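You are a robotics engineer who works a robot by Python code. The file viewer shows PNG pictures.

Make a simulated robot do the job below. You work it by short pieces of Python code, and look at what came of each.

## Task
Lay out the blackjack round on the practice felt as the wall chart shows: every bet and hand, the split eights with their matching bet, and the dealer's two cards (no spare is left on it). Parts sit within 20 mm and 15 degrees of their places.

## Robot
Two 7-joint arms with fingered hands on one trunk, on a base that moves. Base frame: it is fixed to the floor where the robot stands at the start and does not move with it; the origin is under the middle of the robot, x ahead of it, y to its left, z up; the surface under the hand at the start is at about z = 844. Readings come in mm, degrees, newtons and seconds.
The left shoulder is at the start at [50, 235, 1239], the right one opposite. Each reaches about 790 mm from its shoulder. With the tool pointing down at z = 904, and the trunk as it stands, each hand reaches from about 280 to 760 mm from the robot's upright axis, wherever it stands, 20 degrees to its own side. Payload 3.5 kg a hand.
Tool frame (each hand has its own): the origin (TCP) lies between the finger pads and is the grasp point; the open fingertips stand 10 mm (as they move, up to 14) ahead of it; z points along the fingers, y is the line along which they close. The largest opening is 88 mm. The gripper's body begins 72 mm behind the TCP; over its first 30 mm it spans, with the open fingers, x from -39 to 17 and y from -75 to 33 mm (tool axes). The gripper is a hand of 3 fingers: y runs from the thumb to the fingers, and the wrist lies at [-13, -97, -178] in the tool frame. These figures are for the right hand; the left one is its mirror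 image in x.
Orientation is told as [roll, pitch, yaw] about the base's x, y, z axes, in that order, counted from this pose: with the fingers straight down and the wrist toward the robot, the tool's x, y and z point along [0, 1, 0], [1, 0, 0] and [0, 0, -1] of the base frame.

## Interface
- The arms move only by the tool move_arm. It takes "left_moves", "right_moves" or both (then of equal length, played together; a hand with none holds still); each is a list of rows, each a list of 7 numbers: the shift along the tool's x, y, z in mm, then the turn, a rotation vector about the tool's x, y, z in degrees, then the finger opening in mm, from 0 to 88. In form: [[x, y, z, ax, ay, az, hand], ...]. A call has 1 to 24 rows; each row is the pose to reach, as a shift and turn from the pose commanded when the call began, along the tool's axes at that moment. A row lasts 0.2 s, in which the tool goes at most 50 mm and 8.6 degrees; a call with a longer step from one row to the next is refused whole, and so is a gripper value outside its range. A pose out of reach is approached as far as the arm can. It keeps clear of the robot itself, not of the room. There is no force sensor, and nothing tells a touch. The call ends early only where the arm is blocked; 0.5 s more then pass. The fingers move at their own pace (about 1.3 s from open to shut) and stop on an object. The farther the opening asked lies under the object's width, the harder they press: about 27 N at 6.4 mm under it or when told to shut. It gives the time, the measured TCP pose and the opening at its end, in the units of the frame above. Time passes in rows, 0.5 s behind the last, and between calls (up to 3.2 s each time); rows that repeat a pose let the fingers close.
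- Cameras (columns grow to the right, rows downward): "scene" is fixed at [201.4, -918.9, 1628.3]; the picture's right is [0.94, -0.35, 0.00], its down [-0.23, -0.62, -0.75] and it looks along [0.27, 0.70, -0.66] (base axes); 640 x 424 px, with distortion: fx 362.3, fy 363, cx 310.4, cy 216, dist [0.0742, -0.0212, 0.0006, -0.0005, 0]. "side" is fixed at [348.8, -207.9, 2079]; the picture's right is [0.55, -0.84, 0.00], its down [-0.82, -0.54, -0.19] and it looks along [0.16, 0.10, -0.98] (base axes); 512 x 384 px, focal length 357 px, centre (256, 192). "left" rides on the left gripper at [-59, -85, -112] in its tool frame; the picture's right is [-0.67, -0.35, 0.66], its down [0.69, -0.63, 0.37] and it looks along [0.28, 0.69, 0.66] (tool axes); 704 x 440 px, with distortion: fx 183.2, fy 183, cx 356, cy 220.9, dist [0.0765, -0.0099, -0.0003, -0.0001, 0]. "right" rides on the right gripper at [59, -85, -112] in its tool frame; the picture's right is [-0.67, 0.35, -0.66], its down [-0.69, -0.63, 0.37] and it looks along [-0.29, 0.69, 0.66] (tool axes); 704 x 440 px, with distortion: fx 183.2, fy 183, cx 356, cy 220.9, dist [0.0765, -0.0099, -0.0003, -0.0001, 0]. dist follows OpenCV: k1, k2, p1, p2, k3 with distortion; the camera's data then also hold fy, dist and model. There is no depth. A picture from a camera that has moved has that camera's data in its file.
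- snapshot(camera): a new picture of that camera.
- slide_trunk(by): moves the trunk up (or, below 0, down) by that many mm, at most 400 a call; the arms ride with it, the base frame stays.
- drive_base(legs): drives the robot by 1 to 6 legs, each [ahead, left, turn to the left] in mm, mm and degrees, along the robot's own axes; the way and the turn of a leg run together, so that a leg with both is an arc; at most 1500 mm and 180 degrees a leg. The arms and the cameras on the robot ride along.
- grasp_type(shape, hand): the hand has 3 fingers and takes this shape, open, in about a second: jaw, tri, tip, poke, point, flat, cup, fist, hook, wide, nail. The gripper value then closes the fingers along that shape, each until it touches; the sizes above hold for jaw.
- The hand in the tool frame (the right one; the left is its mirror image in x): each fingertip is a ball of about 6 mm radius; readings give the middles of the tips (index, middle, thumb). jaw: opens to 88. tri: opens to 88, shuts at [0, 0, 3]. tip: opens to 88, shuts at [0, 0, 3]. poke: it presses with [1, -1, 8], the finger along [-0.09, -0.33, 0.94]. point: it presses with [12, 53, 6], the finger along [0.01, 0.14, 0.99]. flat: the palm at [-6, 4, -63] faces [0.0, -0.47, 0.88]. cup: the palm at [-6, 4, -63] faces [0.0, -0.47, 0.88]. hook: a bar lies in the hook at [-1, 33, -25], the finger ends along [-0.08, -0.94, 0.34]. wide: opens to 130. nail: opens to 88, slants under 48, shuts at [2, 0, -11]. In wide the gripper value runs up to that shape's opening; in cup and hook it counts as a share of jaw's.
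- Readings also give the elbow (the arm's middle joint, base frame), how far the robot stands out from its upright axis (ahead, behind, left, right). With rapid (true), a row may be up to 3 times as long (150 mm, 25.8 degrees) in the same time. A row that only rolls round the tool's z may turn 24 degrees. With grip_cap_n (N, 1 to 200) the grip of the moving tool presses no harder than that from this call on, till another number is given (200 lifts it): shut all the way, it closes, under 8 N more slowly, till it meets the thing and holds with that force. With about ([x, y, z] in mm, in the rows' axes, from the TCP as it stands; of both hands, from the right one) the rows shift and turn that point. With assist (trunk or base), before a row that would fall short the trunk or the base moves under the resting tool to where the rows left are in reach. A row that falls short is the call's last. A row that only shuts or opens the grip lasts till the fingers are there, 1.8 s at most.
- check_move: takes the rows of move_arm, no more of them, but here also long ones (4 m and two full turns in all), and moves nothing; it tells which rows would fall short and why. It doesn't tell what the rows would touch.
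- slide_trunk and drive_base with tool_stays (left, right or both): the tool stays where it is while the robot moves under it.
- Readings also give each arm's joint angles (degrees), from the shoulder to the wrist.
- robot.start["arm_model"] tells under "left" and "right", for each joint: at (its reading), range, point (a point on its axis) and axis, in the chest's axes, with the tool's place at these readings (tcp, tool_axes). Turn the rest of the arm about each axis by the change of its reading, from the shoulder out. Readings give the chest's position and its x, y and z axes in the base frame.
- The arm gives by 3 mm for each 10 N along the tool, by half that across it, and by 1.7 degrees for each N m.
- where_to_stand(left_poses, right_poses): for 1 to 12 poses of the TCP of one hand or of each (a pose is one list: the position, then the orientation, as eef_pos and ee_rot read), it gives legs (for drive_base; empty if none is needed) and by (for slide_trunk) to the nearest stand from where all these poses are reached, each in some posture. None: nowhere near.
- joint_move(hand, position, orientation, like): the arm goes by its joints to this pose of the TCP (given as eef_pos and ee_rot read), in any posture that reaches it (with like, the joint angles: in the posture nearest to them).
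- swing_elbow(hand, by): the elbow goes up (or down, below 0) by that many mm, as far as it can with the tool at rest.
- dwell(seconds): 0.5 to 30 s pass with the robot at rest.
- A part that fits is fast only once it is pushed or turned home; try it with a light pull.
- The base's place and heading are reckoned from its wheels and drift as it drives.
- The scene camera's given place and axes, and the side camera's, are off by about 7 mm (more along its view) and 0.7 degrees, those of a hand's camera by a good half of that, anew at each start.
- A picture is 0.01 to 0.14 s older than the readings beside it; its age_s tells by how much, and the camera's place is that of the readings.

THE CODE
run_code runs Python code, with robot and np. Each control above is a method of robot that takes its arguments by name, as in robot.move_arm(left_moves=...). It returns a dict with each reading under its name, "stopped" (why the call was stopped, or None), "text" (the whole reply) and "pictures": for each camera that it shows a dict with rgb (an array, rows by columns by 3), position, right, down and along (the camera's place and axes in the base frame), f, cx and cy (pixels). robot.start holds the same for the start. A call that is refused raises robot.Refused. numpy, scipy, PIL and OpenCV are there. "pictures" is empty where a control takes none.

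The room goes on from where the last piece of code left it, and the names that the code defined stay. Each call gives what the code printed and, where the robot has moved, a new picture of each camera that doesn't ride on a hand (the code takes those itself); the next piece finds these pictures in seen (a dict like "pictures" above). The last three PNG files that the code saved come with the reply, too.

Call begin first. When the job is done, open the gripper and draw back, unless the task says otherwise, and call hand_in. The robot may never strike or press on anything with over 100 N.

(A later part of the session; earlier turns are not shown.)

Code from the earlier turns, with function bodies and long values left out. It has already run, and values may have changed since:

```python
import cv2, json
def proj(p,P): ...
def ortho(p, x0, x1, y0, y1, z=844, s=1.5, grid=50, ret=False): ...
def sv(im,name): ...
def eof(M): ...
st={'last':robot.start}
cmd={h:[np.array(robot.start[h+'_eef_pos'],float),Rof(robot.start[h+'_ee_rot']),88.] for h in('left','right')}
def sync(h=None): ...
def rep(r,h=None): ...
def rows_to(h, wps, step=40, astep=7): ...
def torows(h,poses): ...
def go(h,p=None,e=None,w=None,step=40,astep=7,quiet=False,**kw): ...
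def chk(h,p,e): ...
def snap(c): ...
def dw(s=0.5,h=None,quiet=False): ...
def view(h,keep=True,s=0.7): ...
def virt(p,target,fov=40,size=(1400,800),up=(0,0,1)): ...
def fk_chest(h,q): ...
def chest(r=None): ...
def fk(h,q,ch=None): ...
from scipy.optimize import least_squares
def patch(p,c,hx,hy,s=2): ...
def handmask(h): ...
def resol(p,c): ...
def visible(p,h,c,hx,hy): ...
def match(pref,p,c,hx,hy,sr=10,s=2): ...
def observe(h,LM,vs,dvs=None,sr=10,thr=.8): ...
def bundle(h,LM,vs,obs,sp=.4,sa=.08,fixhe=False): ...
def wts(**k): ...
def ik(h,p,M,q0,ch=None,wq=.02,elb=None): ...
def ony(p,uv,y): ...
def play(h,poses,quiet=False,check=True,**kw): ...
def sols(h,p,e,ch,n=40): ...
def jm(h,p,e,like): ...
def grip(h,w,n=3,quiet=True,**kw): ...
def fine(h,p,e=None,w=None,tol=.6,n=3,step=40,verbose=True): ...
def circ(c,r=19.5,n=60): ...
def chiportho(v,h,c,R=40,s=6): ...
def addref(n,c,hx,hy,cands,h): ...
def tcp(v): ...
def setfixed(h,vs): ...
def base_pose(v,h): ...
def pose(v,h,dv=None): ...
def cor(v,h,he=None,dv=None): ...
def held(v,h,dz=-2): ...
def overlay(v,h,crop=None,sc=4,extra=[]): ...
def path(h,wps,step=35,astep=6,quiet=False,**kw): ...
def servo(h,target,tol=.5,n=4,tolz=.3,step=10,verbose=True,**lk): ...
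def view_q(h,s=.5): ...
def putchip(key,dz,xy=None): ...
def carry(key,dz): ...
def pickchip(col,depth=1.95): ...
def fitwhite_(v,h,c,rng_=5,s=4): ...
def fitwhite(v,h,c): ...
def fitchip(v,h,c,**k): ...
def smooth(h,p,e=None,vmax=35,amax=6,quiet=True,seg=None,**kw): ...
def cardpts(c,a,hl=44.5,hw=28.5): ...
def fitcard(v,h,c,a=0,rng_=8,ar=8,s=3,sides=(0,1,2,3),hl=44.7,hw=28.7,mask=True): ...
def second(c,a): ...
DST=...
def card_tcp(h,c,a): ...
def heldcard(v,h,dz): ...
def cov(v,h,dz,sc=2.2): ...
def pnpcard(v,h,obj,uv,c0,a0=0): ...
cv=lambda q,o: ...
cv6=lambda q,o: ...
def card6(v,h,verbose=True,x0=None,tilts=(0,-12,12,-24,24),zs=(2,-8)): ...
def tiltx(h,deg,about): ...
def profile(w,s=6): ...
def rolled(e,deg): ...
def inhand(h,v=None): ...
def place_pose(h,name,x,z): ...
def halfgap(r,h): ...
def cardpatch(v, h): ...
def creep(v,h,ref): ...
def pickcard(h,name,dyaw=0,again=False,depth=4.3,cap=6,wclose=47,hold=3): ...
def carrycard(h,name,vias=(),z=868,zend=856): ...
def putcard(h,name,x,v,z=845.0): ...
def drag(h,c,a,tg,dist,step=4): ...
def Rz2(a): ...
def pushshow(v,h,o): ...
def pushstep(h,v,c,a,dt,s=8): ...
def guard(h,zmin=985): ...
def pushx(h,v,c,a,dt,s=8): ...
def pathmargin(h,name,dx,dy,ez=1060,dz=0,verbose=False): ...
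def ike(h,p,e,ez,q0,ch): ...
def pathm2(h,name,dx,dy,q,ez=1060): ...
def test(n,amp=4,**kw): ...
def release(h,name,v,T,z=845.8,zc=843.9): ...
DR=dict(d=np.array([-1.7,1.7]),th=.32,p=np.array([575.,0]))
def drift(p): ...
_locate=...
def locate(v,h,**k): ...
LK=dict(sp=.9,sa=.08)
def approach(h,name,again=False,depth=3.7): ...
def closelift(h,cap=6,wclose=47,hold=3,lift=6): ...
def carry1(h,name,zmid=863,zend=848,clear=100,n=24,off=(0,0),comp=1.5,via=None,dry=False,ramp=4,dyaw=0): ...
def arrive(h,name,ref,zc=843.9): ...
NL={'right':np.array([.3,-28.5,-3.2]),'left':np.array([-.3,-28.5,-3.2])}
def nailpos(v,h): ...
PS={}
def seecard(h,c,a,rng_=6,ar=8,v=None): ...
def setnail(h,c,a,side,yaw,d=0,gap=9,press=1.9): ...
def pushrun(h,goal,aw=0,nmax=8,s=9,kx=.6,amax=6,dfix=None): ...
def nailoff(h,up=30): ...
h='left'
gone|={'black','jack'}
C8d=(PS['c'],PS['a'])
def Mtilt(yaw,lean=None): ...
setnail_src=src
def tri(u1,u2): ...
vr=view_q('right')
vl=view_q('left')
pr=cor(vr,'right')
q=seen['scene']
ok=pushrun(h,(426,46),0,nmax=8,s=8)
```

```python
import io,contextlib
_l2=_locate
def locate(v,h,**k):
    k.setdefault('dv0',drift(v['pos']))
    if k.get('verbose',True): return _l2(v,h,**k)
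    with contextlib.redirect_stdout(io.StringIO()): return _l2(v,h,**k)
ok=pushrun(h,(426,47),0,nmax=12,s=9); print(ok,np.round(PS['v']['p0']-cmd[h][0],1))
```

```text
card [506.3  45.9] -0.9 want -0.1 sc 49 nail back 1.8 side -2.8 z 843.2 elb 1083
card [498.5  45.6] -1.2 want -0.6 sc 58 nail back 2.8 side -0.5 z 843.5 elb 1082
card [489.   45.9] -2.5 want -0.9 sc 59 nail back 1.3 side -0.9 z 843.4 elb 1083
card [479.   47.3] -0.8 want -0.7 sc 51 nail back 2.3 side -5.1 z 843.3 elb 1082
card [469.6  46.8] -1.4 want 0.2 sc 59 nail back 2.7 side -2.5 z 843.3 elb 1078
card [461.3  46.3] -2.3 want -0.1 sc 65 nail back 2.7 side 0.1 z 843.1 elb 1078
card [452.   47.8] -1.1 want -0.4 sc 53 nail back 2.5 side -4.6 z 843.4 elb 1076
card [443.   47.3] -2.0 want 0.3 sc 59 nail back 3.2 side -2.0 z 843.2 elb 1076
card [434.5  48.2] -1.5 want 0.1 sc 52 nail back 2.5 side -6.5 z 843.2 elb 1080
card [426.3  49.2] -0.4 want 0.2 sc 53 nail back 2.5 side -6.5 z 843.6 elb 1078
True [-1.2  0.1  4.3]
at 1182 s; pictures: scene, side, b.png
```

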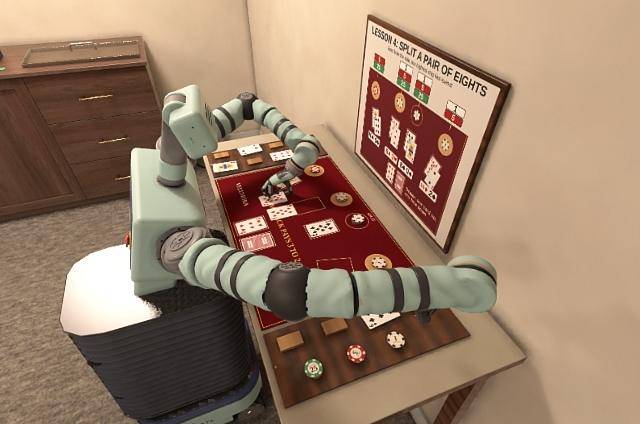

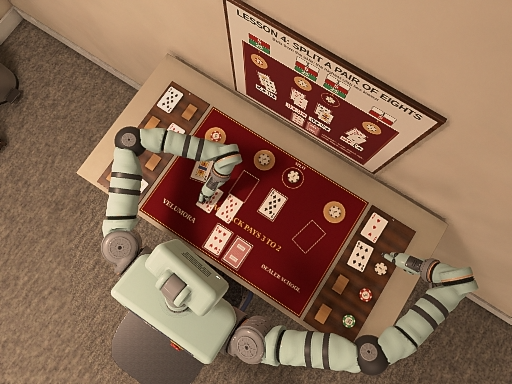

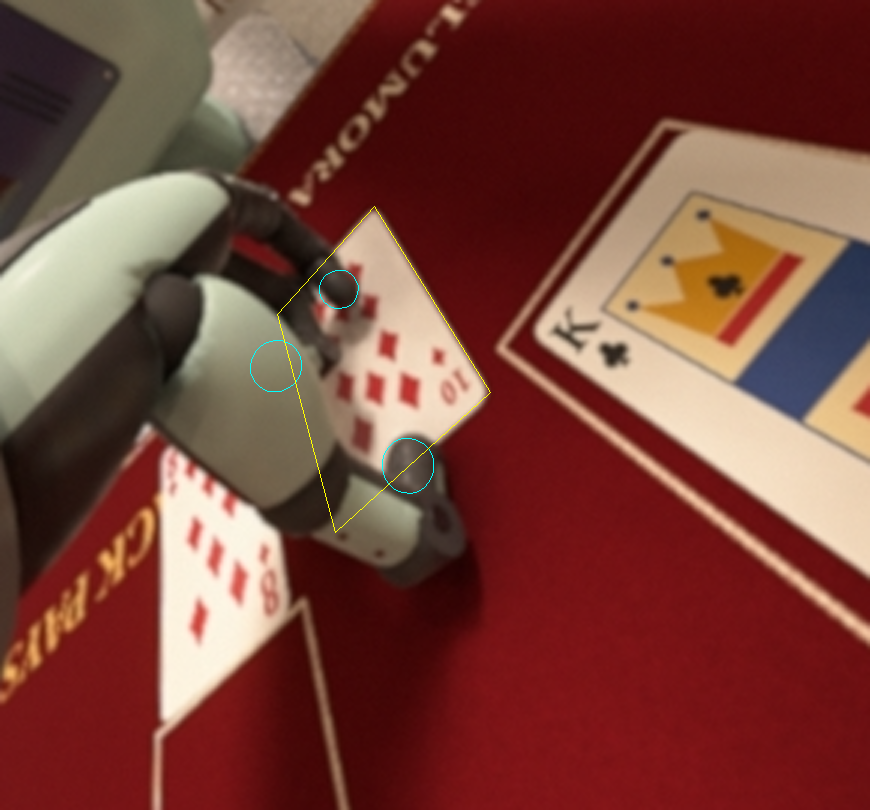

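```python
C10=(PS['c'].copy(),PS['a'])
nailoff(h,up=50)
smooth(h,[520,60,920],[0,0,-92],vmax=25,quiet=False)
r=robot.drive_base(legs=[[-80,-12,0]]); st['last']=r; print(r['robot x, y, heading'],r['chest position'],r['stopped']); sync()
def redrift():
    D=[]
    for k in ('left','right'):
        v=view_q(k); locate(v,k,sr=12,sp=6,sa=1); D.append((v['pos'][:2],v['dv']))
    (p1,d1),(p2,d2)=D; r=p1-p2; t=np.degrees(np.cross(np.r_[r,0],np.r_[(d1-d2)[:2],0])[2]/(r@r))
    DR.update(d=(d1[:2]+d2[:2])/2,p=(p1+p2)/2,th=(t+(d1[5]+d2[5])/2)/2); print(DR)
redrift()
```

```text
left [519.4, 59.1, 921.3] [0.0, 0.1, -92.0] w 48.8 q [110.5, 81.8, -79.8, 112.1, -68.8, 69.8, 116.4] elbow [346.2, 377.0, 1102.4]
[-45.1, -97.2, -0.3] [21.9, -97.4, 1013.9] None
locate [436.7  51.4 921.3] dv [-2.58  1.66  1.06 -0.05  0.04  0.46] sd [1.77 0.62 3.26] rms 0.0 2
locate [ 478.9 -569.3  976.3] dv [-0.34  1.79  0.85  0.04 -0.35  0.16] sd [0.86 0.42 0.44] rms 0.09 5
{'d': array([-1.45890896,  1.72389667]), 'th': np.float64(0.25837132428834875), 'p': array([ 459.1 , -260.25])}
at 1194 s; pictures: scene, side
```

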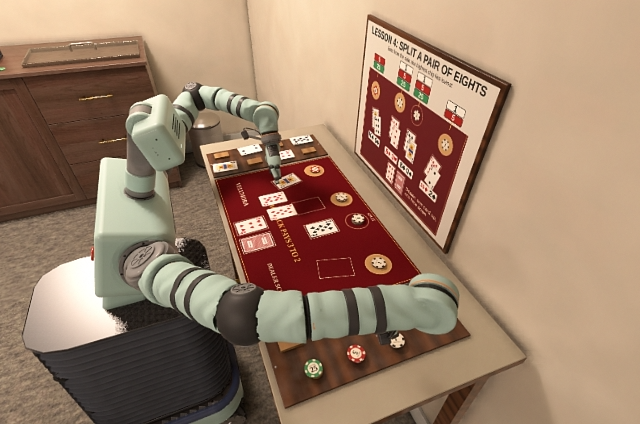

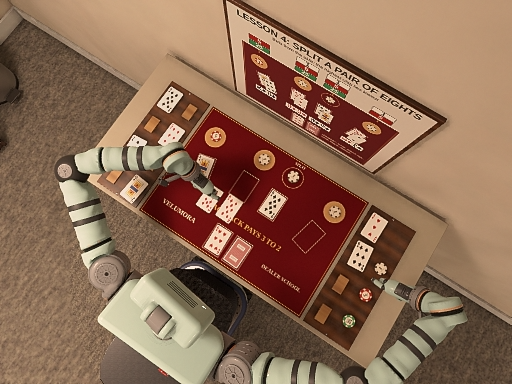

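```python
exec(setnail_src.replace("M=Mtilt(yaw,Rz2(a)@u)","M=Mtilt(yaw)"))
setnail(h,C8d[0],C8d[1],'x+',-91,d=0,press=2.6,gap=8.5); print(np.round(PS['v']['p0']-cmd[h][0],1),st['last']['left_joint angles'])
ok=pushrun(h,(528,-28),0,nmax=6,s=8); print(ok,np.round(PS['v']['p0']-cmd[h][0],1))
```

```text
left [382.2, -58.6, 871.6] [0.1, -5.0, -91.1] w 48.8 q [108.5, 70.0, -82.0, 125.4, -80.9, 46.6, 148.8] elbow [310.9, 326.8, 1084.9]
card [434.5 -29.3] -1.2 60
nail down [382.8 -27.9 842.9] in card [-51.1   0.8] card [433.9 -29. ] -0.3 55
[ 0.7 -1.1  2.8] [105.3, 68.2, -85.1, 124.6, -84.3, 42.8, 149.3]
card [442.2 -29.8] -1.5 want 0.6 sc 63 nail back 3.8 side -0.6 z 843.3 elb 1072
card [450.5 -30.2] -0.7 want 1.1 sc 68 nail back 3.3 side -6.5 z 843.4 elb 1070
card [458.5 -29.2] 0.6 want 1.3 sc 72 nail back 3.6 side -8.1 z 842.8 elb 1071
card [468.4 -28.8] 1.1 want 0.7 sc 62 nail back 4.0 side -1.6 z 843.8 elb 1066
card [476.6 -28.5] 0.7 want 0.5 sc 62 nail back 3.4 side 0.8 z 843.6 elb 1064
card [486.  -29.8] 0.1 want 0.3 sc 62 nail back 4.1 side -0.5 z 843.2 elb 1063
None [ 0.6 -2.3  3.1]
at 1212 s; pictures: scene, side, b.png
```

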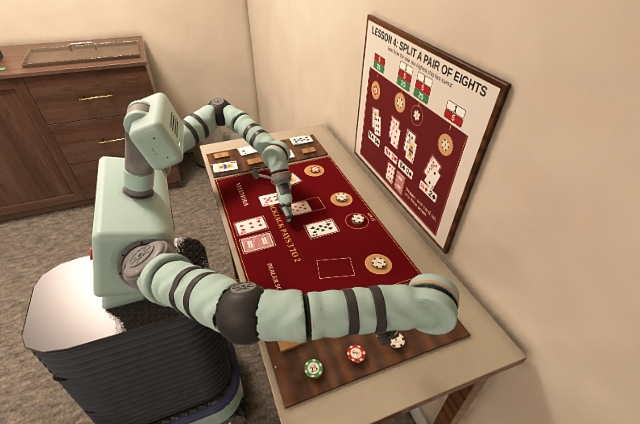

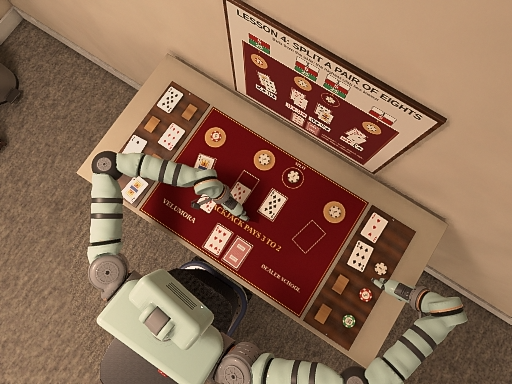

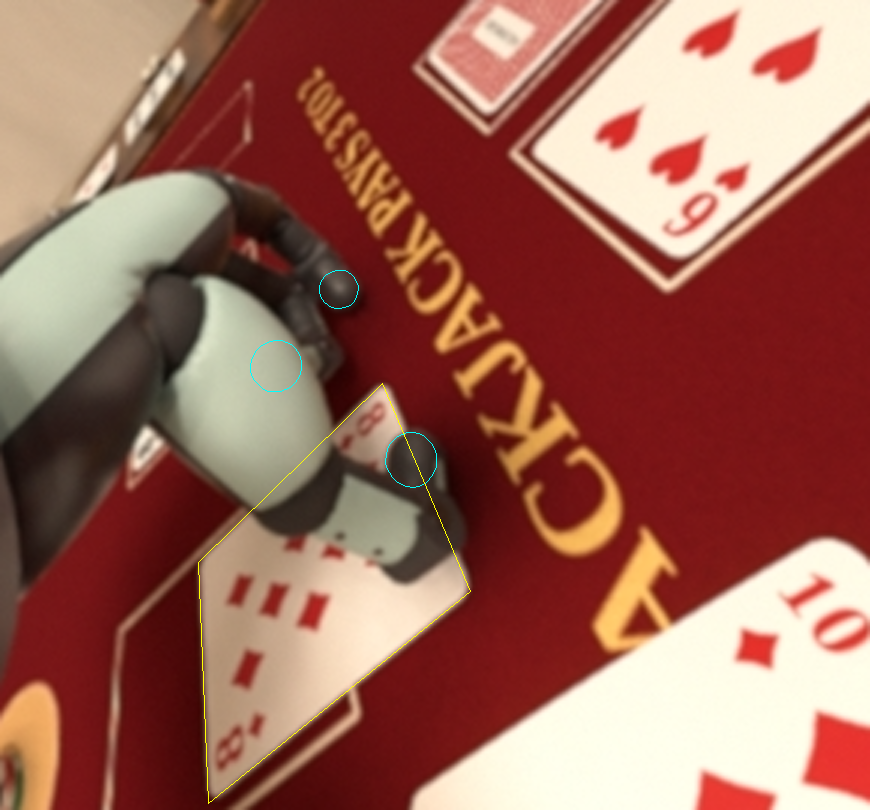

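```python
gone-={'black','jack'}
ok=pushrun(h,(528,-28),0,nmax=7,s=8); print(ok)
C8d=(PS['c'].copy(),PS['a'])
if ok:
    nailoff(h)
    gone|={'black','jack','pays','3to2'}
    setnail(h,C10[0],C10[1],'y-',-90,d=0,press=2.6,gap=9)
```

```text
card [493.4 -29. ] -0.5 want 1.1 sc 60 nail back 3.6 side -0.7 z 843.2 elb 1062
card [500.4 -29.3] -0.7 want 0.5 sc 51 nail back 3.1 side 0.1 z 843.2 elb 1056
card [508.5 -29.2] -1.5 want 0.5 sc 56 nail back 3.9 side 0.3 z 843.6 elb 1058
card [519.  -30.1] -0.1 want 0.4 sc 60 nail back 3.9 side -4.8 z 843.0 elb 1059
card [525.9 -30.1] -0.0 want 0.3 sc 52 nail back 3.5 side -1.3 z 843.8 elb 1055
card [532.7 -30.2] -0.1 want 0.1 sc 50 nail back 8.7 side -0.0 z 843.6 elb 1055
True
left [429.2, 56.0, 872.6] [0.2, -5.2, -90.0] w 48.0 q [97.5, 84.4, -76.1, 116.5, -67.3, 58.8, 115.8] elbow [249.1, 382.9, 1074.5]
card [426.   48.7] -0.3 79
nail down [425.9  86.  842.8] in card [ 0.3 37.2] card [425.6  48.8] -0.1 65
at 1229 s; pictures: scene, side, b.png
```

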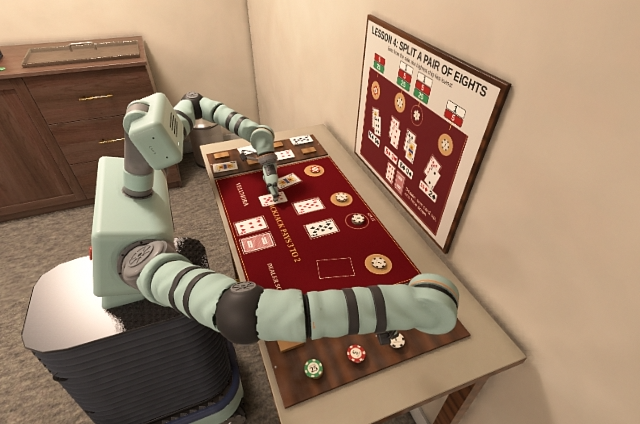

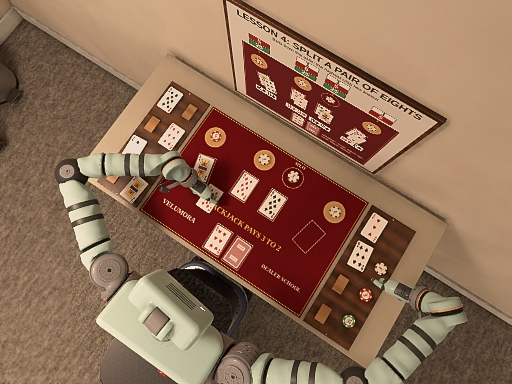

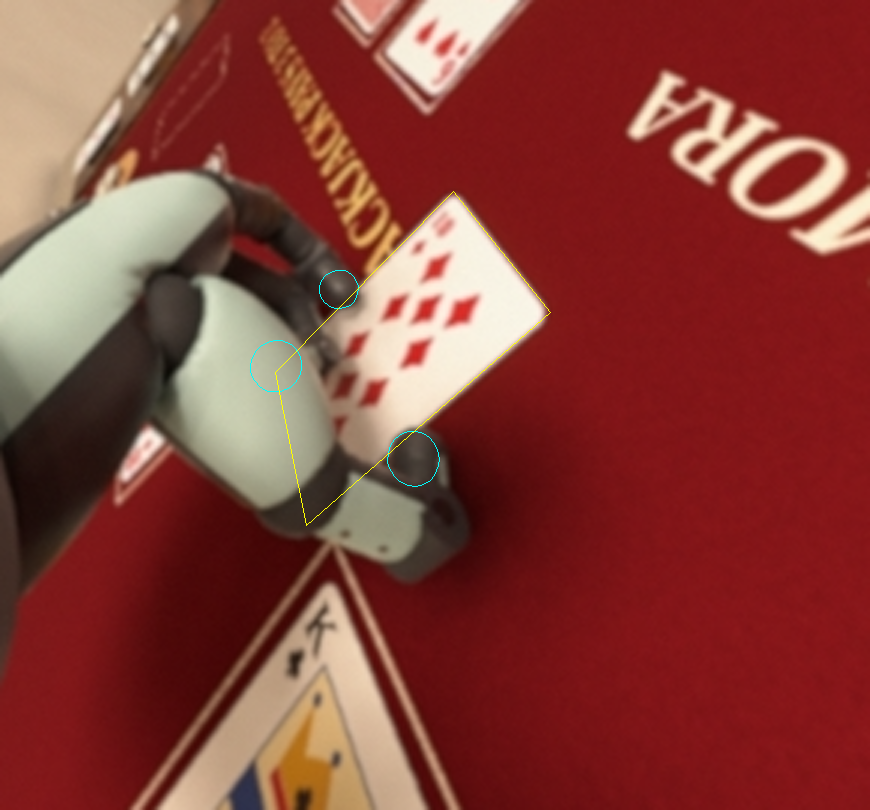

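```python
ok=pushrun(h,(426,-110),0,nmax=14,s=12); print(ok,np.round(PS['v']['p0']-cmd[h][0],1),st['last']['left_joint angles'])
```

```text
card [425.7  38.8] -1.1 want 0.2 sc 64 nail back 2.3 side -0.0 z 843.1 elb 1062
card [424.   26.3] -2.4 want 0.2 sc 60 nail back 3.0 side -0.8 z 843.6 elb 1069
card [423.4  13.4] -0.8 want 1.2 sc 60 nail back 3.0 side -5.5 z 843.1 elb 1065
card [421.9   3. ] 1.8 want 1.6 sc 52 nail back 2.2 side -10.4 z 843.3 elb 1064
card [422.9  -8.3] 1.8 want 2.4 sc 58 nail back 2.2 side -5.8 z 843.2 elb 1065
card [424.9 -21.9] 0.9 want 1.9 sc 61 nail back 2.1 side -1.1 z 843.8 elb 1065
card [424.9 -33.2] 0.4 want 0.6 sc 58 nail back 1.8 side -0.5 z 843.3 elb 1065
card [425.3 -44.1] -0.1 want 0.6 sc 59 nail back 1.3 side 0.2 z 842.8 elb 1065
card [425.7 -56.2] -2.4 want 0.4 sc 64 nail back 2.2 side -1.4 z 843.1 elb 1064
card [425.4 -71.3] -1.4 want 0.2 sc 52 nail back 3.3 side -6.4 z 843.4 elb 1065
card [424.8 -81.9] 1.8 want 0.4 sc 54 nail back 2.4 side -10.3 z 843.7 elb 1065
card [426.6 -94.5] 2.5 want 0.5 sc 51 nail back 2.8 side -3.4 z 843.5 elb 1066
card [ 427.9 -106.4] 1.1 want -0.1 sc 63 nail back 2.9 side 2.2 z 843.6 elb 1062
card [ 427.6 -108.8] 1.2 want -0.1 sc 64 nail back 2.5 side 0.1 z 843.4 elb 1064
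None [ 0.8 -1.1  3.8] [108.0, 57.2, -84.2, 112.1, -83.5, 45.1, 149.2]
at 1255 s; pictures: scene, side, b.png
```

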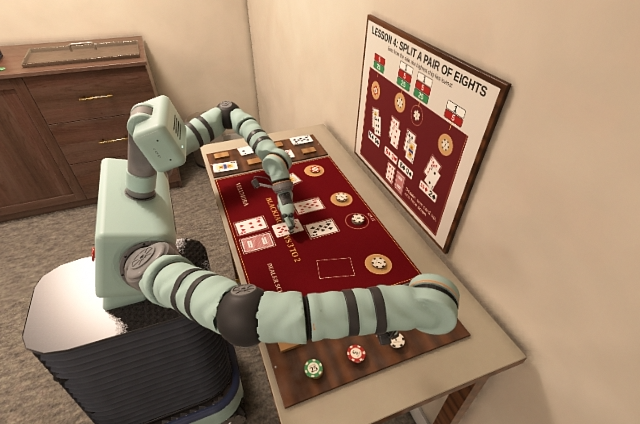

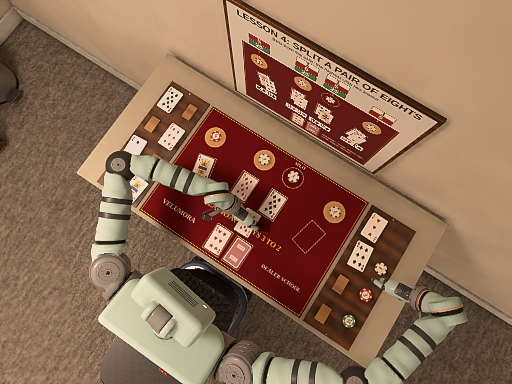

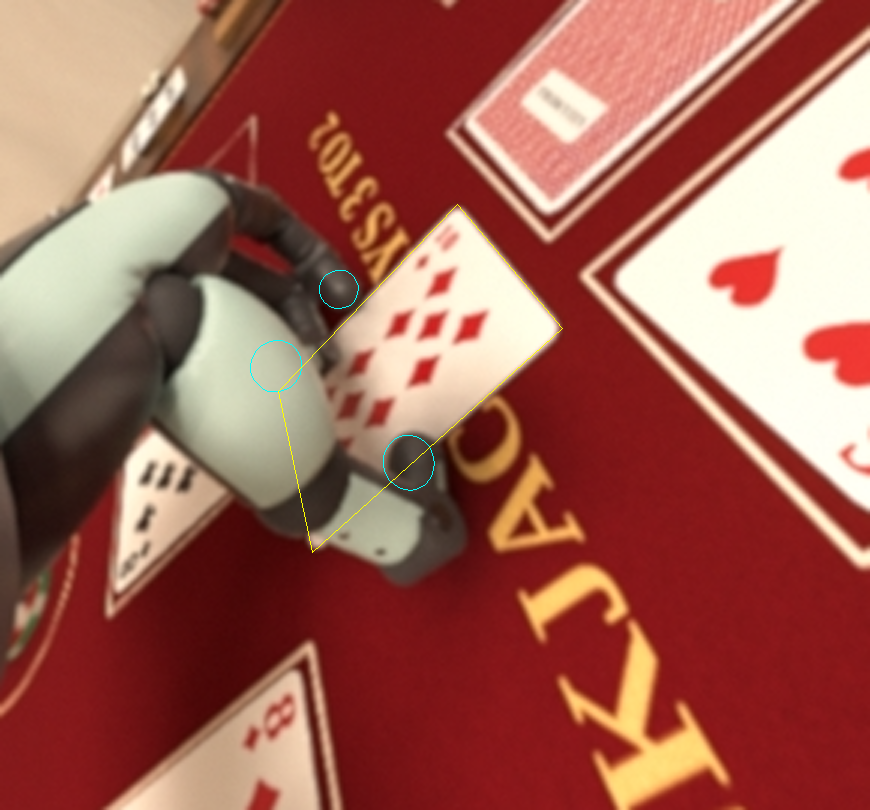

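```python
ok=pushrun(h,(427,-240),0,nmax=13,s=12); print(ok,np.round(PS['v']['p0']-cmd[h][0],1),st['last']['left_joint angles'],st['last']['left_elbow'])
```

```text
card [ 428.9 -120.9] 0.0 want -0.4 sc 62 nail back 2.0 side 4.4 z 843.4 elb 1063
card [ 428.4 -132.8] -0.6 want -1.1 sc 65 nail back 3.4 side 0.7 z 843.6 elb 1067
card [ 428.1 -144.6] -1.8 want -0.8 sc 53 nail back 2.6 side 0.1 z 843.7 elb 1065
card [ 427.2 -155.7] -3.1 want -0.7 sc 61 nail back 2.0 side -0.0 z 843.8 elb 1068
card [ 425.5 -168.9] -3.6 want -0.1 sc 56 nail back 3.0 side -5.5 z 843.5 elb 1072
card [ 423.9 -180.2] -2.9 want 0.9 sc 48 nail back 2.9 side -11.7 z 843.8 elb 1071
card [ 422.7 -190.9] -0.8 want 1.9 sc 43 nail back 2.1 side -15.0 z 843.5 elb 1072
card [ 422.6 -204.6] 0.1 want 2.6 sc 42 nail back 3.5 side -14.1 z 843.8 elb 1074
card [ 423.5 -215.2] 2.1 want 2.3 sc 44 nail back 2.6 side -12.7 z 843.5 elb 1072
card [ 425.  -226.5] 2.0 want 1.3 sc 52 nail back 2.4 side -6.0 z 843.7 elb 1067
card [ 426.3 -239.7] 1.7 want 0.4 sc 58 nail back 2.8 side -0.4 z 843.8 elb 1065
True [ 0.7 -1.8  4.9] [114.4, 33.8, -85.9, 95.6, -88.4, 43.4, 161.4] [381.5, 150.4, 1064.6]
at 1276 s; pictures: scene, side, b.png
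```

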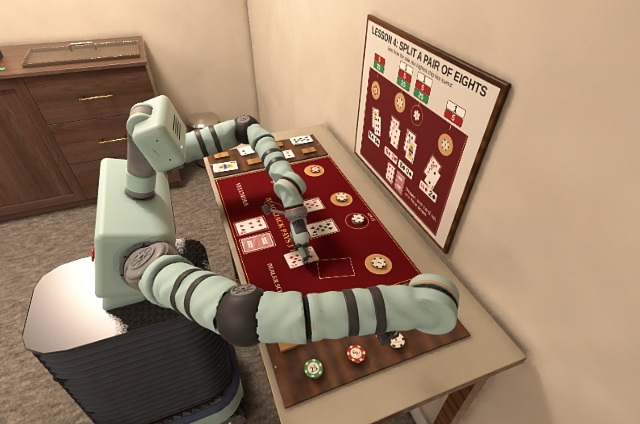

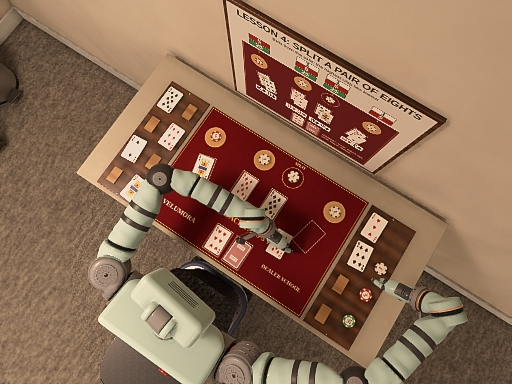

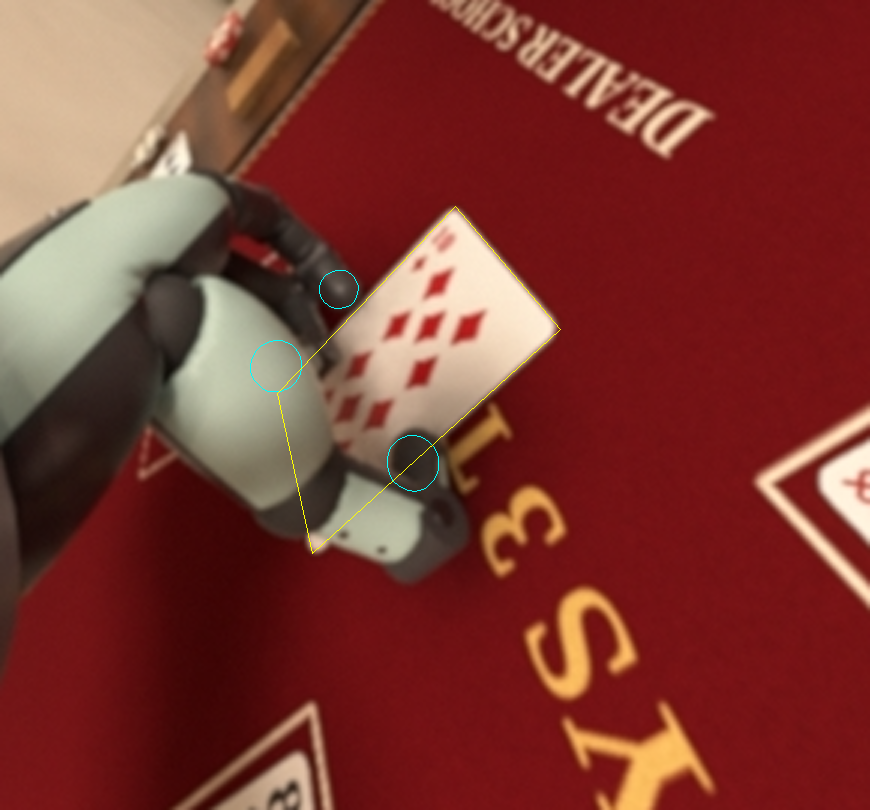

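```python
def turnnail(h,yaw):
    p,M,w=cmd[h]; n=p+M@NL[h]; M2=Mtilt(yaw); y0=eof(M)[2]; k=max(1,int(abs(yaw-y0)/2.5))
    play(h,[(n-Mtilt(y0+(yaw-y0)*(i+1)/k)@NL[h],Mtilt(y0+(yaw-y0)*(i+1)/k),w) for i in range(k)],quiet=True)
    v,o=seecard(h,PS['c'],PS['a'],rng_=4,ar=4); PS.update(v=v,c=o[0],a=o[1])
G=DST['10d'][0]
for i in range(9):
    ok=pushrun(h,G,-14,nmax=1,s=7,kx=0)
    if ok is not None: break
    if abs(PS['a']-90-eof(cmd[h][1])[2])>4: turnnail(h,PS['a']-91)
print(ok,st['last']['left_joint angles'])
```

```text
card [ 427.4 -246.7] 1.4 want -14.0 sc 61 nail back 2.5 side 5.4 z 844.1 elb 1062
card [ 427.8 -253. ] -1.6 want -14.0 sc 68 nail back 2.9 side 10.9 z 843.5 elb 1058
card [ 428.1 -258.4] -3.7 want -14.0 sc 80 nail back 2.5 side 16.7 z 843.7 elb 1059
card [ 427.9 -264.7] -6.4 want -14.0 sc 93 nail back 2.3 side 20.9 z 843.7 elb 1050
card [ 427. -271.] -10.0 want -14.0 sc 90 nail back 3.0 side 20.3 z 843.5 elb 1043
card [ 425.3 -276. ] -11.8 want -14.0 sc 83 nail back 2.1 side 15.2 z 843.6 elb 1046
card [ 423.2 -282. ] -14.5 want -14.0 sc 72 nail back 2.6 side 10.6 z 843.9 elb 1040
card [ 420.2 -289.1] -15.5 want -14.0 sc 69 nail back 2.5 side 4.5 z 843.9 elb 1042
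True [112.5, 21.9, -80.8, 78.5, -78.7, 53.8, 134.4]
at 1293 s; pictures: scene, side, b.png
```

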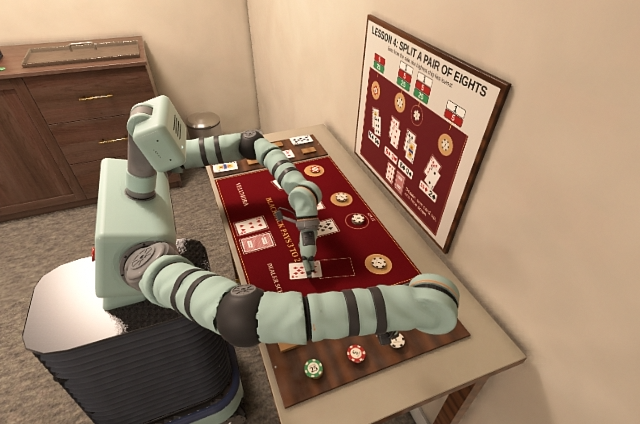

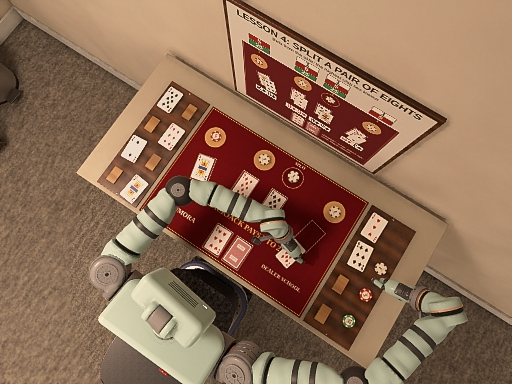

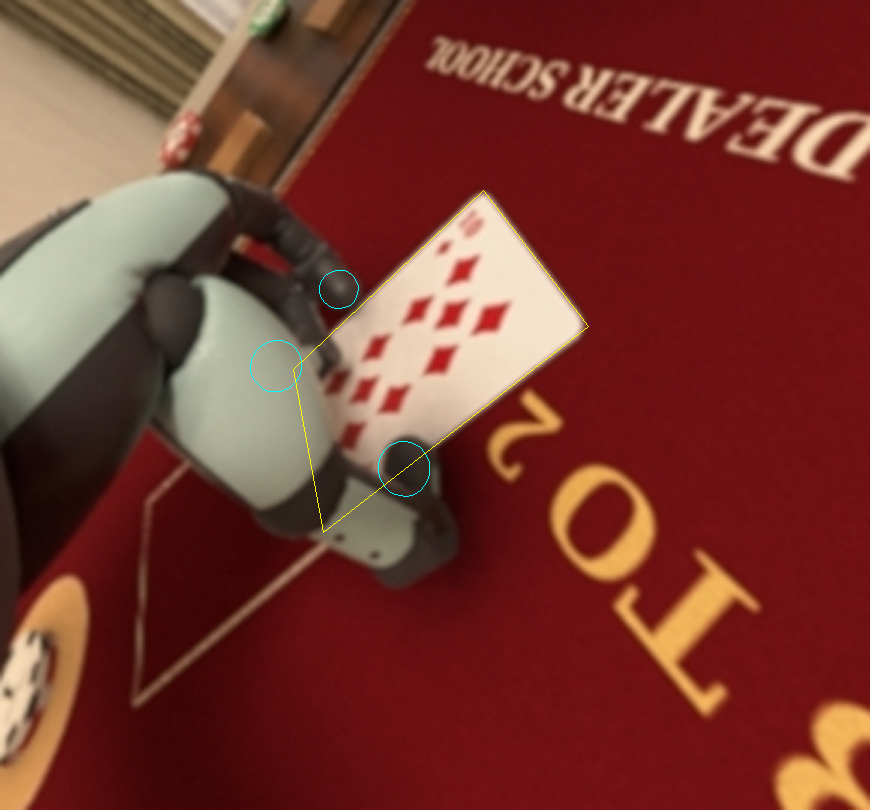

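```python
nailoff(h,up=34)
setnail(h,PS['c'],PS['a'],'x+',-105,d=0,press=2.6,gap=9); print(np.round(PS['v']['p0']-cmd[h][0],1),st['last']['left_joint angles'])
ok=pushrun(h,G,-14,nmax=11,s=9); print(ok,st['last']['left_joint angles'])
```

```text
left [364.1, -305.3, 872.1] [0.1, -5.0, -105.0] w 48.4 q [117.8, 22.0, -80.5, 88.6, -81.1, 50.6, 147.1] elbow [376.6, 82.2, 1070.5]
card [ 420.7 -288.9] -15.5 75
nail down [ 368.6 -273.8  843.8] in card [-55.1   0.3] card [ 421.5 -289.1] -15.7 73
[ 0.4 -2.3  5. ] [115.3, 21.4, -82.7, 89.6, -83.0, 47.6, 148.2]
card [ 430.1 -291.4] -16.6 want -15.2 sc 72 nail back 3.4 side -0.5 z 843.5 elb 1048
card [ 438.7 -294. ] -16.9 want -15.1 sc 66 nail back 3.6 side -0.4 z 843.5 elb 1046
card [ 447.3 -297.2] -15.6 want -14.9 sc 74 nail back 3.2 side -5.9 z 843.5 elb 1040
card [ 456.1 -299.3] -15.7 want -14.3 sc 69 nail back 3.3 side -1.0 z 843.4 elb 1039
card [ 466.2 -302. ] -16.7 want -14.3 sc 63 nail back 4.6 side 0.2 z 843.2 elb 1042
card [ 474.9 -304.9] -15.5 want -14.2 sc 67 nail back 3.5 side -6.8 z 843.5 elb 1036
card [ 483.1 -307. ] -14.6 want -13.8 sc 69 nail back 3.1 side -6.1 z 843.2 elb 1033
card [ 493.4 -309.8] -14.8 want -13.9 sc 59 nail back 4.4 side -0.2 z 843.6 elb 1032
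card [ 502.8 -312.6] -15.2 want -13.9 sc 55 nail back 3.9 side -0.1 z 843.1 elb 1031
True [113.5, 11.4, -79.0, 59.6, -74.8, 61.2, 120.6]
at 1317 s; pictures: scene, side, b.png
```

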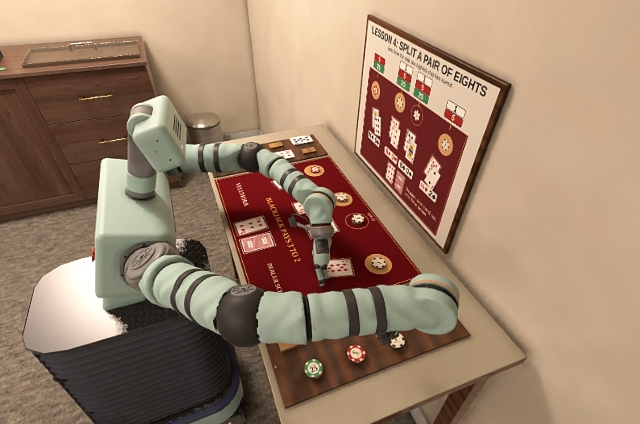

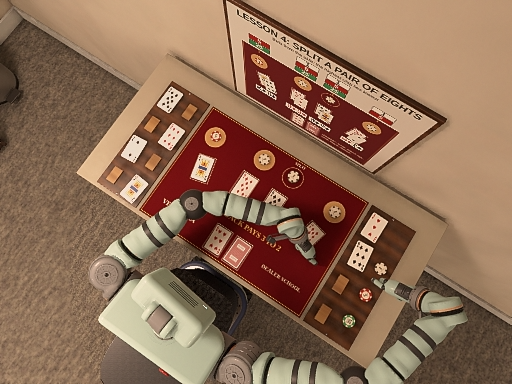

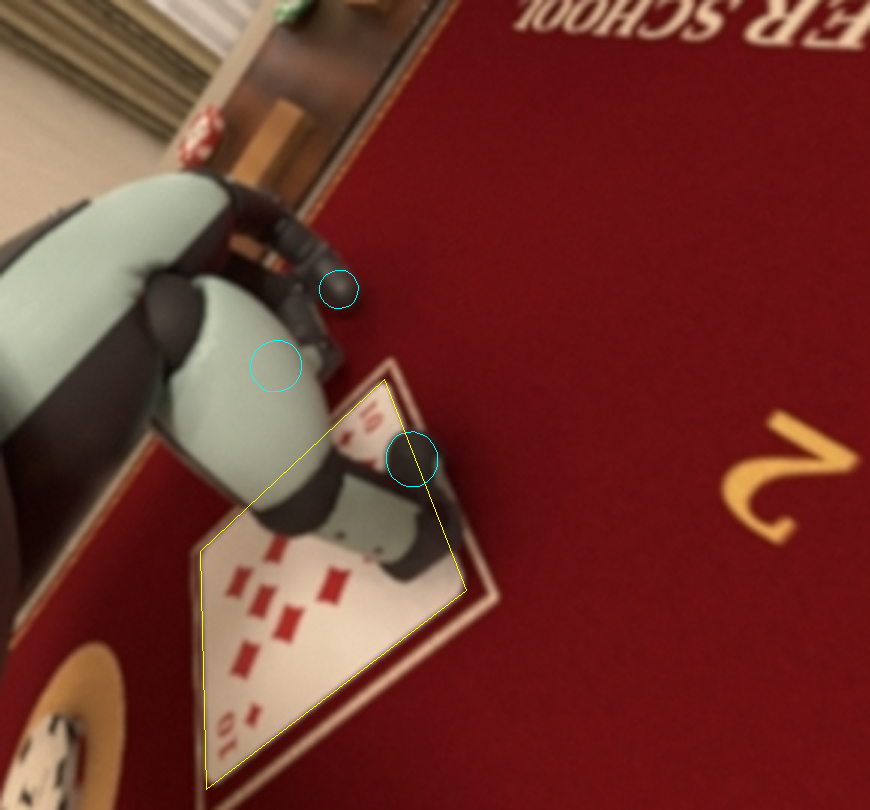

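```python
nailoff(h,up=50); gone|={'b3a','b3b','b3c','b3d'}; gone-={'black','jack','pays','3to2'}
smooth(h,[490,-150,915],[0,0,-92],vmax=35,quiet=False)
v=view_q(h); locate(v,h,**LK); ims=[ortho(cor(v,h),400,700,-420,60,s=2.4)]
smooth(h,[480,100,915],[0,0,-92],vmax=35,quiet=False)
v=view_q(h); locate(v,h,**LK); ims.append(ortho(cor(v,h),400,700,-220,260,s=2.4))
sv(np.vstack(ims),'a.png')
grip(h,56.5,n=3)
smooth(h,[380,260,915],[0,0,-94],vmax=35,quiet=False)
```

```text
left [489.5, -150.6, 917.6] [0.2, -0.2, -91.7] w 47.7 q [117.2, 44.9, -80.4, 87.8, -76.6, 64.7, 133.5] elbow [368.2, 201.0, 1093.3]
locate [ 489.2 -149.2  916.7] dv [-0.79  1.09 -0.59 -0.1   0.03  0.4 ] sd [0.14 0.18 0.31] rms 0.2 5
left [479.1, 98.2, 916.1] [0.1, -0.2, -91.8] w 47.7 q [105.0, 81.9, -77.5, 100.6, -69.0, 77.9, 102.1] elbow [259.4, 369.7, 1093.0]
locate [477.5 100.1 916.5] dv [-2.18  1.81  0.04  0.   -0.02  0.29] sd [0.22 0.22 0.34] rms 0.1 4
grip 56.5 -> 56.1 [[-0.5, 33.6, -5.7], [7.8, -3.5, -38.6], [-0.3, -33.8, -6.9]] [478.5  98.2 916.8]
left [379.3, 258.9, 916.5] [0.0, -0.2, -93.5] w 56.1 q [95.7, 111.8, -77.1, 108.6, -63.8, 91.8, 72.5] elbow [114.6, 424.8, 1108.3]
at 1330 s; pictures: scene, side, a.png
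```

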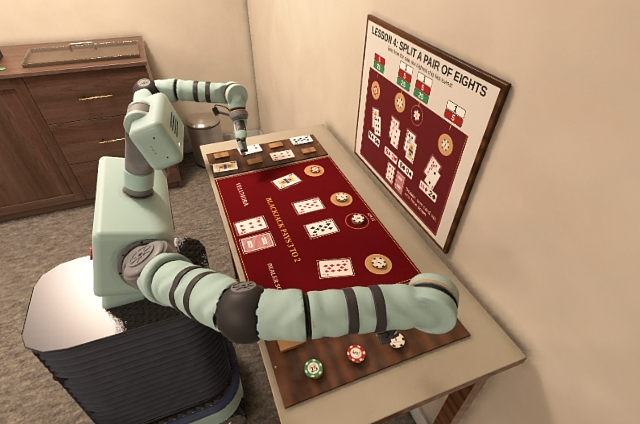

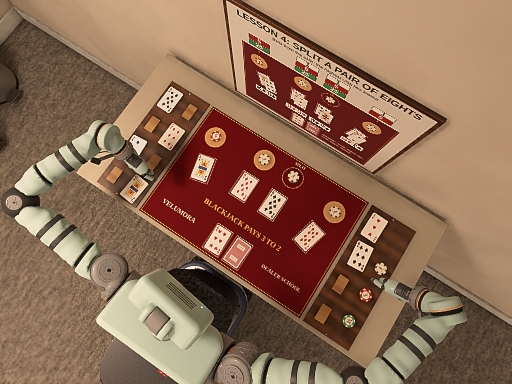

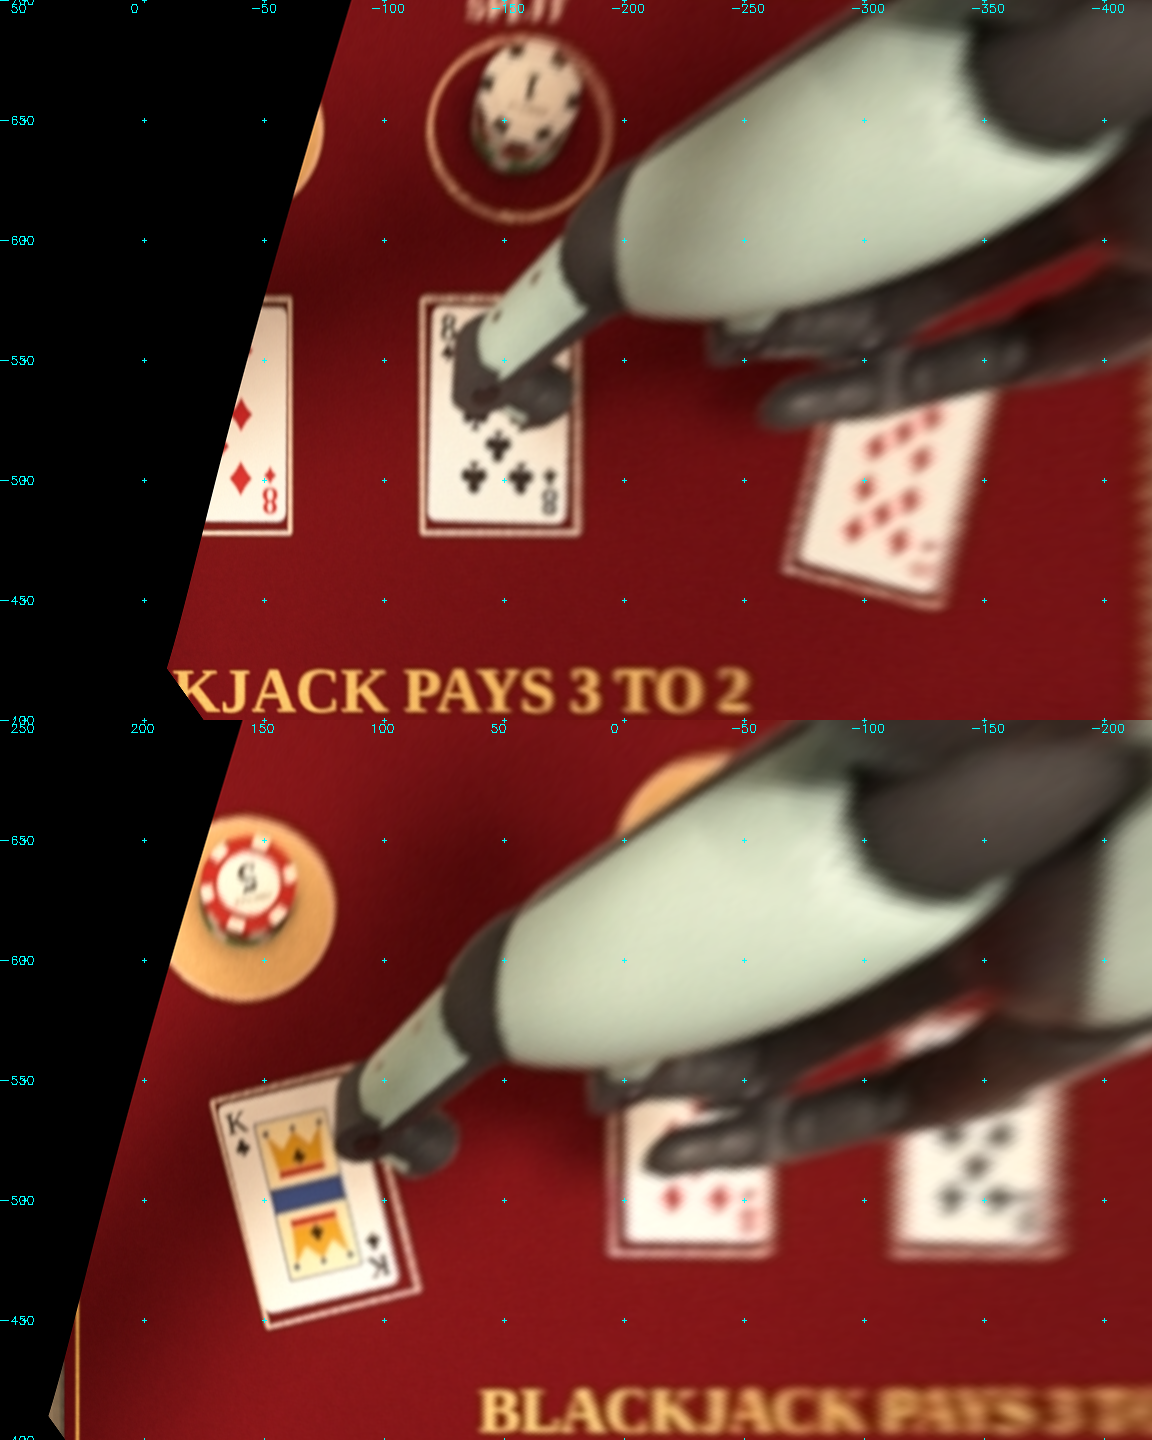

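```python
r=robot.drive_base(legs=[[-55,0,0]]); st['last']=r; print(r['robot x, y, heading'],r['chest position'],r['stopped']); sync()
redrift()
x,v=approach(h,'Q'); print(st['last']['left_joint angles'],st['last']['left_elbow'])
print(chk(h,[500,-168,846],[0,0,-90])[:200])
```

```text
[-105.8, -93.6, -0.7] [-35.0, -96.2, 1018.4] None
locate [321.9 260.1 917.4] dv [-3.02  0.95  1.07  0.01 -0.08  0.36] sd [0.34 1.48 3.04] rms 0.0 2
locate [ 425.4 -569.3  977. ] dv [ 0.54  0.03  0.65  0.09 -0.13  0.31] sd [3.57 1.74 3.65] rms 0.01 2
{'d': array([-1.24047816,  0.49248806]), 'th': np.float64(0.2840460570177682), 'p': array([ 374.3 , -154.75])}
left [314.7, 286.5, 889.8] [-0.1, -0.1, -95.0] w 56.1 q [91.9, 114.1, -79.9, 107.5, -63.2, 91.2, 64.3] elbow [50.7, 424.6, 1110.5]
locate [311.6 287.6 871.6] dv [-2.62  1.5   0.31  0.   -0.06  0.25] sd [0.17 0.26 0.36] rms 0.04 2
card (array([309.31184968, 287.33919008, 855.3       ]), np.float64(-4.6612984970514635), np.float64(61.918033599853516)) 56.1 [[-0.5, 33.6, -5.7], [7.8, -3.5, -38.6], [0.6, -35.3, -7.5]]
  servo [309.37 286.94 851.81] err [-0.3  -0.08 -0.21] cmd [310.9 285.9 849.9]
t 1338.6 card6 [-0.   0.6 -3.2 -0.1  1.2 -0.3] score 61 finger edge [29.1 -3.2] thumb edge [-27.9  -3.1] w 56.1
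[88.0, 113.0, -82.8, 108.8, -60.9, 83.4, 63.9] [56.6, 423.3, 1106.5]
every row is in reach
left fingertips at the last pose, as now bent (base frame): [[501.0, -203.0, 853.0], [508.0, -166.0, 886.0], [501.0, -134.0, 854.0]]
at 1339 s; pictures: scene, side, a.png
```

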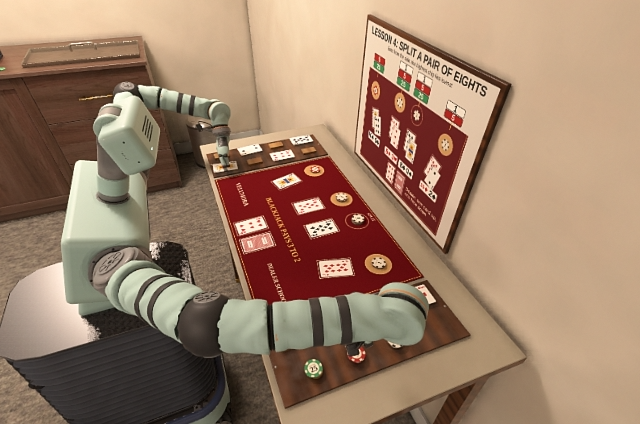

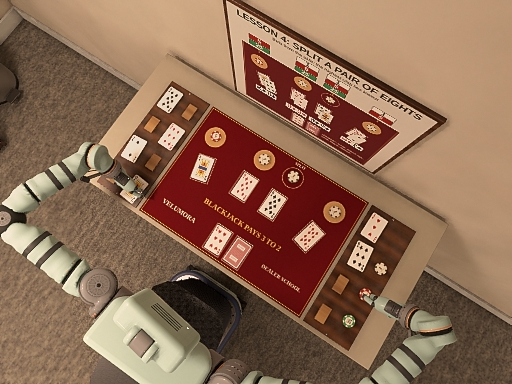

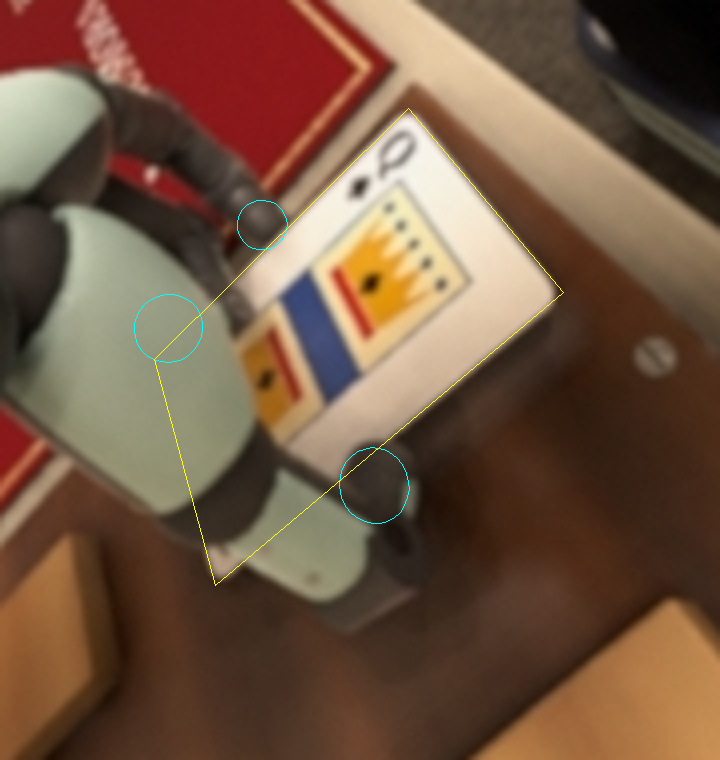

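```python
go(h,cmd[h][0]+[0,0,-.8],quiet=True,check=False); x,s=inhand(h)
if -4.7<x[2]<-3.3: x=closelift(h)
```

```text
t 1339.5 card6 [-0.1  0.6 -4.7  0.2  1.1 -0.6] score 63 finger edge [29.1 -4.7] thumb edge [-27.9  -4.8] w 56.5
at 1340 s; pictures: scene, side
```

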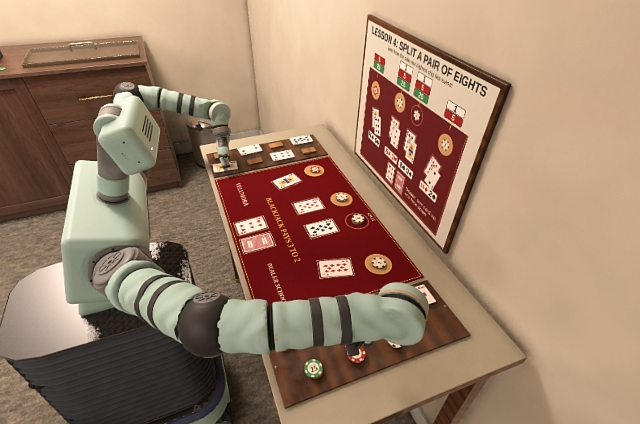

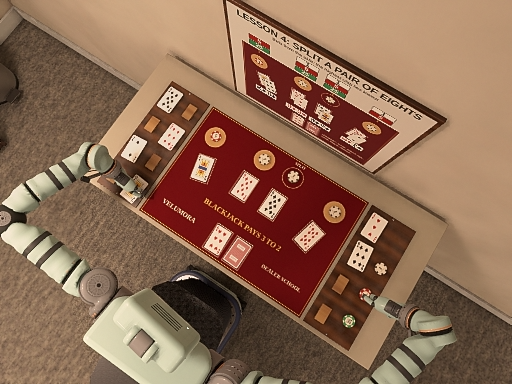

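```python
def trimz(h,zt=-3.9,tol=.4,n=5):
    for i in range(n):
        x,s=inhand(h); e=x[2]-zt
        if abs(e)<tol: return x
        go(h,cmd[h][0]+[0,0,-np.clip(e*.6,-.8,.8)*1.0],quiet=True,check=False)
    return inhand(h)[0]
x=trimz(h)
if -4.4<x[2]<-3.3: x=closelift(h)
```

```text
t 1340.0 card6 [-0.5 -0.1 -5.7  0.7  0.4  0. ] score 63 finger edge [28.4 -5.3] thumb edge [-28.6  -6. ] w 56.5
t 1341.2 card6 [-0.2  0.2 -4.4 -0.6  1.1 -0.5] score 61 finger edge [28.7 -4.7] thumb edge [-28.3  -4.1] w 56.5
t 1341.9 card6 [-0.1  0.3 -4.3 -0.9  1.1 -0.3] score 59 finger edge [28.8 -4.7] thumb edge [-28.2  -3.8] w 56.5
grip 47 -> 42.4 [[-0.2, 28.6, -9.3], [6.5, -2.8, -41.4], [-0.2, -27.9, -11.3]] [312.5 285.  850.9]
t 1343.7 card6 [ 3.   4.1 -6.4 -3.3 -2.3 -7.4] score 42 finger edge [32.3 -7.9] thumb edge [-24.1  -4.8] w 42.7
halfgap 27.5 w 42.7
at 1344 s; pictures: scene, side, a.png
```

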